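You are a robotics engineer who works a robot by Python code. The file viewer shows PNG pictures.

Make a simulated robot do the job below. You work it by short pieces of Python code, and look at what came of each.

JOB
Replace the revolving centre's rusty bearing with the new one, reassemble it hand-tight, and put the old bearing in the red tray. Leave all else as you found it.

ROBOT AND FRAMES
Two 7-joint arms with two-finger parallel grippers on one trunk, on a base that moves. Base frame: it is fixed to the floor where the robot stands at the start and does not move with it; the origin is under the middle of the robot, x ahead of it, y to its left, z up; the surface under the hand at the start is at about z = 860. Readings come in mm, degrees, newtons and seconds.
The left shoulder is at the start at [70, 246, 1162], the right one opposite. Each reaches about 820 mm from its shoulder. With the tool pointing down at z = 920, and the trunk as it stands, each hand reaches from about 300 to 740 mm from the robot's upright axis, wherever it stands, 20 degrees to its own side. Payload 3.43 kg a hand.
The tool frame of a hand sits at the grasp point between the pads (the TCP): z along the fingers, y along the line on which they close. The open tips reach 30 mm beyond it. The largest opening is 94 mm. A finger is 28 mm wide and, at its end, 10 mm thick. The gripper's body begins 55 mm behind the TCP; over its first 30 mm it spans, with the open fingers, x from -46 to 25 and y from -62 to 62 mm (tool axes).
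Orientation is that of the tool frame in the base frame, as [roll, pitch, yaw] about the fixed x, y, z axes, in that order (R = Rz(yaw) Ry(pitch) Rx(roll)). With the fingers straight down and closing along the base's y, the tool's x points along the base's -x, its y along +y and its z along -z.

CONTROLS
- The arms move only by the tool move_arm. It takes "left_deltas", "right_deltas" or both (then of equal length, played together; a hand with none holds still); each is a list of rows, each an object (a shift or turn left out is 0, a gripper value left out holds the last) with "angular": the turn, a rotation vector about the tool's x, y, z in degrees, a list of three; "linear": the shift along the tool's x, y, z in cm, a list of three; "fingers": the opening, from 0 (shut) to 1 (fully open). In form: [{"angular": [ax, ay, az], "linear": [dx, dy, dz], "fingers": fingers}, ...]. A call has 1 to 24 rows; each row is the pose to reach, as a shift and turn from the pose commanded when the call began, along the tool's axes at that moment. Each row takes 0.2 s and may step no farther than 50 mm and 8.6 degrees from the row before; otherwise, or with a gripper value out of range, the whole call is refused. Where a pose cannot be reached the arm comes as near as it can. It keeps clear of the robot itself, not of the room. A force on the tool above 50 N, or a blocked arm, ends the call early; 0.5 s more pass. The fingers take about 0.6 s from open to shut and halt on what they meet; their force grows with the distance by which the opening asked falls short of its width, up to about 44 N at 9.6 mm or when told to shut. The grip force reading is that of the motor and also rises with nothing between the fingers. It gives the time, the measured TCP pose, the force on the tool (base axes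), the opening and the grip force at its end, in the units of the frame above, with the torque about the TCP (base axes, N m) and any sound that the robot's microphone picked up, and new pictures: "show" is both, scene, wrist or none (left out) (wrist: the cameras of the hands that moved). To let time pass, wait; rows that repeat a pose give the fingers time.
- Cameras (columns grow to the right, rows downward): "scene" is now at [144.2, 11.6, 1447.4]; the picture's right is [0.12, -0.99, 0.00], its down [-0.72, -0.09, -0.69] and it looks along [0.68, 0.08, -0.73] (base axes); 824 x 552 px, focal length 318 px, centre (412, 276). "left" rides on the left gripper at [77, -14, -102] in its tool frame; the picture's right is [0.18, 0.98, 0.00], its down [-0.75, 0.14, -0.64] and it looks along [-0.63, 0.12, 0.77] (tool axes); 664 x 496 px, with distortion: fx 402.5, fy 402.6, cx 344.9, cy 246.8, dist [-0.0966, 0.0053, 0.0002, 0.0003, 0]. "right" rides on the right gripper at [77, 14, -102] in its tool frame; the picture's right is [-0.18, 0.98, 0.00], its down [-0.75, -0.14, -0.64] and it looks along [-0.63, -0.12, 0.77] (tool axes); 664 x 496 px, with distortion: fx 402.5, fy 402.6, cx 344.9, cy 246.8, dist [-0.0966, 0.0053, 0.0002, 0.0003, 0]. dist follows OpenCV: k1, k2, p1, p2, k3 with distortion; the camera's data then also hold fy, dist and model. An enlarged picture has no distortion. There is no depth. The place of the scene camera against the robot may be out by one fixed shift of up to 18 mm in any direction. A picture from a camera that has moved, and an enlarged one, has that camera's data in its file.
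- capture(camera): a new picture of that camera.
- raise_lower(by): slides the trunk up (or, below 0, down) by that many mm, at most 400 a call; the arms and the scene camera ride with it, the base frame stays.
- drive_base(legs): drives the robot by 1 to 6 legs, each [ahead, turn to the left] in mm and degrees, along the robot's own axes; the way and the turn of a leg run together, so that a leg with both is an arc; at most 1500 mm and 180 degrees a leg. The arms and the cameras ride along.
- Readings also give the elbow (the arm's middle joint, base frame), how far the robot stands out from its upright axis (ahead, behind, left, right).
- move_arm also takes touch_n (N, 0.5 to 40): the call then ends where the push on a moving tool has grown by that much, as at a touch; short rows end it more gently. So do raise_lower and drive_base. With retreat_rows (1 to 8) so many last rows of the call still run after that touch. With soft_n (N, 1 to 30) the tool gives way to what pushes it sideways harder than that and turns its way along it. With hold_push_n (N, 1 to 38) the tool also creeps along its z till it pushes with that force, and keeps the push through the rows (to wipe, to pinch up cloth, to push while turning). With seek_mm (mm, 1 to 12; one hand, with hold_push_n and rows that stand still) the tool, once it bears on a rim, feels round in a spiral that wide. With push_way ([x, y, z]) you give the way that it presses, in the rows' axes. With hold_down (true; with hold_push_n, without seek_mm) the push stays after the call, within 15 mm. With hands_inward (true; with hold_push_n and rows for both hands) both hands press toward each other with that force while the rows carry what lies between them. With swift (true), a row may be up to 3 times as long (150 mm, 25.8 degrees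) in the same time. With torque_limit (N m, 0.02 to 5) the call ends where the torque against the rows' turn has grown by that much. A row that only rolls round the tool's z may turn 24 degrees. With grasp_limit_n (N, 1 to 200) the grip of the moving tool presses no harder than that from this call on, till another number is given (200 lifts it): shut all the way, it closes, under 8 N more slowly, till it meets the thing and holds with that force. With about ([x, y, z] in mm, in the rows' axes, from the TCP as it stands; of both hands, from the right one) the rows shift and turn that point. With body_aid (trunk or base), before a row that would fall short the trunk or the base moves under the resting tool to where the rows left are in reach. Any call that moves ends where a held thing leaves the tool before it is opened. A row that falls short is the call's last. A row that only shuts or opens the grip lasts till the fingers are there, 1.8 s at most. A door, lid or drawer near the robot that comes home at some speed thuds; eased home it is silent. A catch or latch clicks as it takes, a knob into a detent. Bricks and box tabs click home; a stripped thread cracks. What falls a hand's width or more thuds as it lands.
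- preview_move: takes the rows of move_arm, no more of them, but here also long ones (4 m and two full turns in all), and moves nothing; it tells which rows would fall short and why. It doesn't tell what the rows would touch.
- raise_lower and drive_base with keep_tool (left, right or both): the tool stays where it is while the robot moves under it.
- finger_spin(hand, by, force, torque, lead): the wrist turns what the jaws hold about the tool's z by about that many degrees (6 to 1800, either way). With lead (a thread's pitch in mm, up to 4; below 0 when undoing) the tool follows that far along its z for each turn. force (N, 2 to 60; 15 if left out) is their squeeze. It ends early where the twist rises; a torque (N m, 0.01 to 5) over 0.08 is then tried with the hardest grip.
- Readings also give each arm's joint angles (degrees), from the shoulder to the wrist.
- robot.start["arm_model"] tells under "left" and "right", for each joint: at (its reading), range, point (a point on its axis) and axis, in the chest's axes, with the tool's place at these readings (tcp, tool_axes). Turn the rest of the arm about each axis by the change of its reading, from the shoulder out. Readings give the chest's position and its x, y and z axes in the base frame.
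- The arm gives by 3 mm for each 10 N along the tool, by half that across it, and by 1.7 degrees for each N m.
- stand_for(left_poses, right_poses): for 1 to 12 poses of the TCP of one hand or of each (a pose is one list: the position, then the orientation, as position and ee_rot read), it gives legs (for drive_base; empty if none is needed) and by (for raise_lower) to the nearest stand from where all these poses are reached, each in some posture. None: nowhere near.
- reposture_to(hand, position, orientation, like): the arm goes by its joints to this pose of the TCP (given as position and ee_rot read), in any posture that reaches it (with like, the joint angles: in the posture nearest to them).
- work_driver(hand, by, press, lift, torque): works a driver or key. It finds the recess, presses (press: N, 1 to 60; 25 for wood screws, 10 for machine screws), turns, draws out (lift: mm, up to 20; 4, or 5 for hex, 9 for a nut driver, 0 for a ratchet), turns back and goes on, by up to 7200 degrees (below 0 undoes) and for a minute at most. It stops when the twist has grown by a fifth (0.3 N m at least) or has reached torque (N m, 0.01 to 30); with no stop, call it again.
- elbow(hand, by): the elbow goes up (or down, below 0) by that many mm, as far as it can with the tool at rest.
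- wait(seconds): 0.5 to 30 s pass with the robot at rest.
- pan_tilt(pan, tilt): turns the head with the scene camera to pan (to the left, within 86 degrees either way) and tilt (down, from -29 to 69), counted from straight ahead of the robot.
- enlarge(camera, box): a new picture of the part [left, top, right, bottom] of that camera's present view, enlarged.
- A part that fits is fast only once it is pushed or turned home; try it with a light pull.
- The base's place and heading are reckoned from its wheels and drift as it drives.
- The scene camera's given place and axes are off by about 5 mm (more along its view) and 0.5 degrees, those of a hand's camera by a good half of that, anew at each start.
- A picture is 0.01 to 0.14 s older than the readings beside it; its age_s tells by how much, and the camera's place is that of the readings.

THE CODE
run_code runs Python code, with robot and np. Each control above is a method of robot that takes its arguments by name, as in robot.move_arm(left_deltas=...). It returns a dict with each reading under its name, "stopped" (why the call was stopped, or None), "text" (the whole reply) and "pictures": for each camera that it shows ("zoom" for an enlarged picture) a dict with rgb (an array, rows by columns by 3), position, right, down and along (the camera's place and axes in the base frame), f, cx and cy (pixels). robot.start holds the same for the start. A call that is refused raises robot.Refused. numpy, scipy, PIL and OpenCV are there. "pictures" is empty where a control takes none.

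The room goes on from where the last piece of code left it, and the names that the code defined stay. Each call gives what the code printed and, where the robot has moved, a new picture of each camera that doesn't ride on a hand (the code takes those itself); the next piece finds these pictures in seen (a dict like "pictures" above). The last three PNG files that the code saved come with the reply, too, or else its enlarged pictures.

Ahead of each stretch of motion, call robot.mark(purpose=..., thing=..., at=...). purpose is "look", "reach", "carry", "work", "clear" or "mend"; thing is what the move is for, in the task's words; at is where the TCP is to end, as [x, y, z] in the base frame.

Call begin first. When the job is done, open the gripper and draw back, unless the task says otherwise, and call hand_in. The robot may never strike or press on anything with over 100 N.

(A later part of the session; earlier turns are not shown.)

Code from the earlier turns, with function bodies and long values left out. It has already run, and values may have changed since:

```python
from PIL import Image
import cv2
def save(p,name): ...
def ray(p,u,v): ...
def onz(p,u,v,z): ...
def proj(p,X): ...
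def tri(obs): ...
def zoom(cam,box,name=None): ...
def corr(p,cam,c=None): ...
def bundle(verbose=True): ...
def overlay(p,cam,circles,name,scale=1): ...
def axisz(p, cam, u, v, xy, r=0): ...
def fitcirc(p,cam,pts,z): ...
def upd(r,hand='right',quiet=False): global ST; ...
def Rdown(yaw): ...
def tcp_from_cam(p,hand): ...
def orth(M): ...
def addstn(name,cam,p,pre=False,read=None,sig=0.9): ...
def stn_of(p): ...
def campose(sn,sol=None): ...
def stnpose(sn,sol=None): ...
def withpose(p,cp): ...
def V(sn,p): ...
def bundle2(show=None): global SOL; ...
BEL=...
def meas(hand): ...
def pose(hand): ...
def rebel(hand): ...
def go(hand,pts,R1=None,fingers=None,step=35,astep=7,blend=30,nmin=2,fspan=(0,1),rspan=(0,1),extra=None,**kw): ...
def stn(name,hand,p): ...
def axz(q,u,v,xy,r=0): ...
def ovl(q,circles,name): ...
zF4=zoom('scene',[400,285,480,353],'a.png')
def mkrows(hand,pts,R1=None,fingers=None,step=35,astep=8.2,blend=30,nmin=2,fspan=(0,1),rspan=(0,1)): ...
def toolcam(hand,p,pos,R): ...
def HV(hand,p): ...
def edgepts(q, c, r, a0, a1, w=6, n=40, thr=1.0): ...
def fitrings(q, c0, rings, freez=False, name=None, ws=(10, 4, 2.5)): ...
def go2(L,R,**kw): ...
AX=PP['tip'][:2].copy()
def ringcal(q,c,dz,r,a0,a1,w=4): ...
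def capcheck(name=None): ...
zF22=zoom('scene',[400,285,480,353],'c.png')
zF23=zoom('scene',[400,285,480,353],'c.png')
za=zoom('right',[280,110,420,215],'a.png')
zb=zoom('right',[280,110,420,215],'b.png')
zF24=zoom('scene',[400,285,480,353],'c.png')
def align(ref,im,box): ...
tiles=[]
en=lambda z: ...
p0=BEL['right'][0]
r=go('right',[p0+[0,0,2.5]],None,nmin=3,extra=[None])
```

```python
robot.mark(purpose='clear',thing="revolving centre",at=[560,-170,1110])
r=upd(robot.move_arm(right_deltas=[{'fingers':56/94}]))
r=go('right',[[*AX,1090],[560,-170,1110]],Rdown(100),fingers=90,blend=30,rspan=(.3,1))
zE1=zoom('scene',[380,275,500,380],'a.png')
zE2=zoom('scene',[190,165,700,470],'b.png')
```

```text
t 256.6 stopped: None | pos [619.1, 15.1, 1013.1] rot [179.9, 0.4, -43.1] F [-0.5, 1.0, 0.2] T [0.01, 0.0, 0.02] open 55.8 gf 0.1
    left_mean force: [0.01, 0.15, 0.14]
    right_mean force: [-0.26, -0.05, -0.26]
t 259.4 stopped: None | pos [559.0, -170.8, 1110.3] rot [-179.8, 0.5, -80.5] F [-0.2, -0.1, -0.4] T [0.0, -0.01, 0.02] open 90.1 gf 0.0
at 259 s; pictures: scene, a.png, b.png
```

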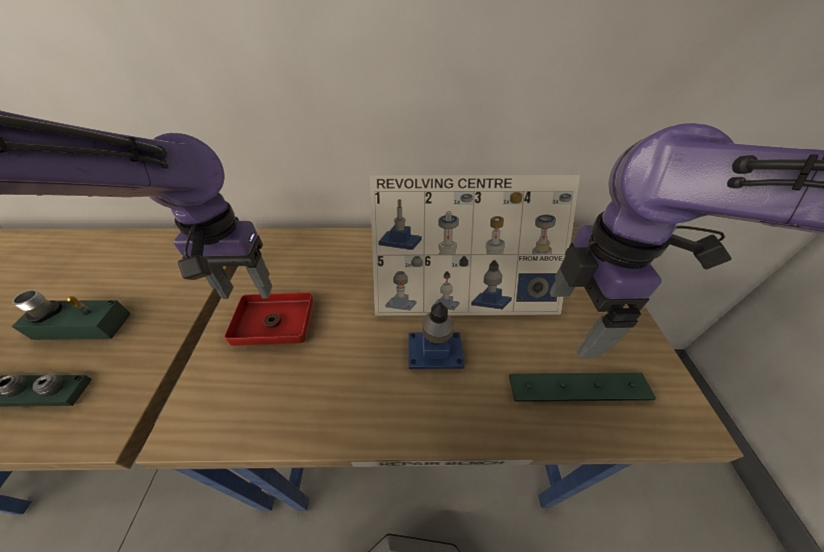

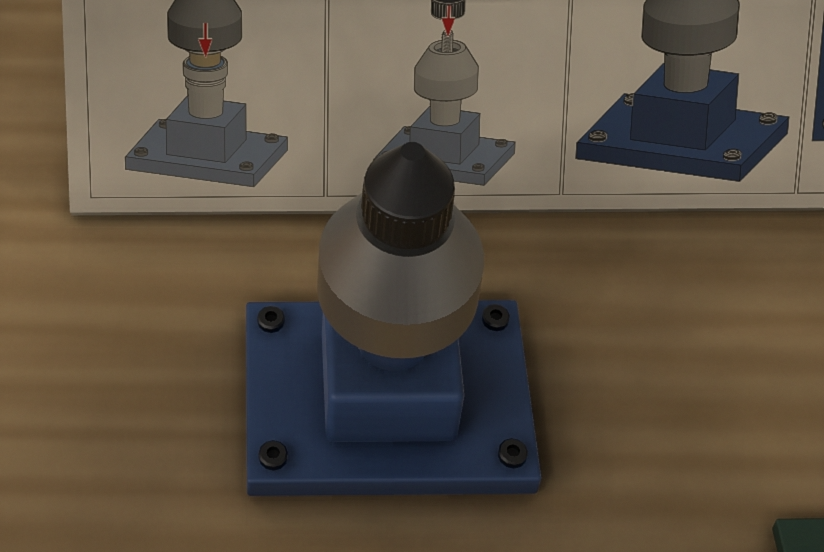

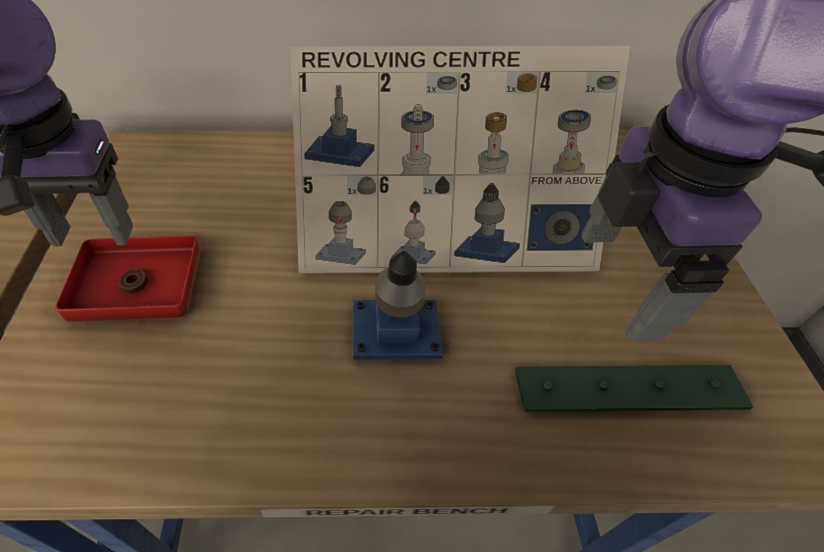

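Request:
hand_in()

```text
Handed in.
```

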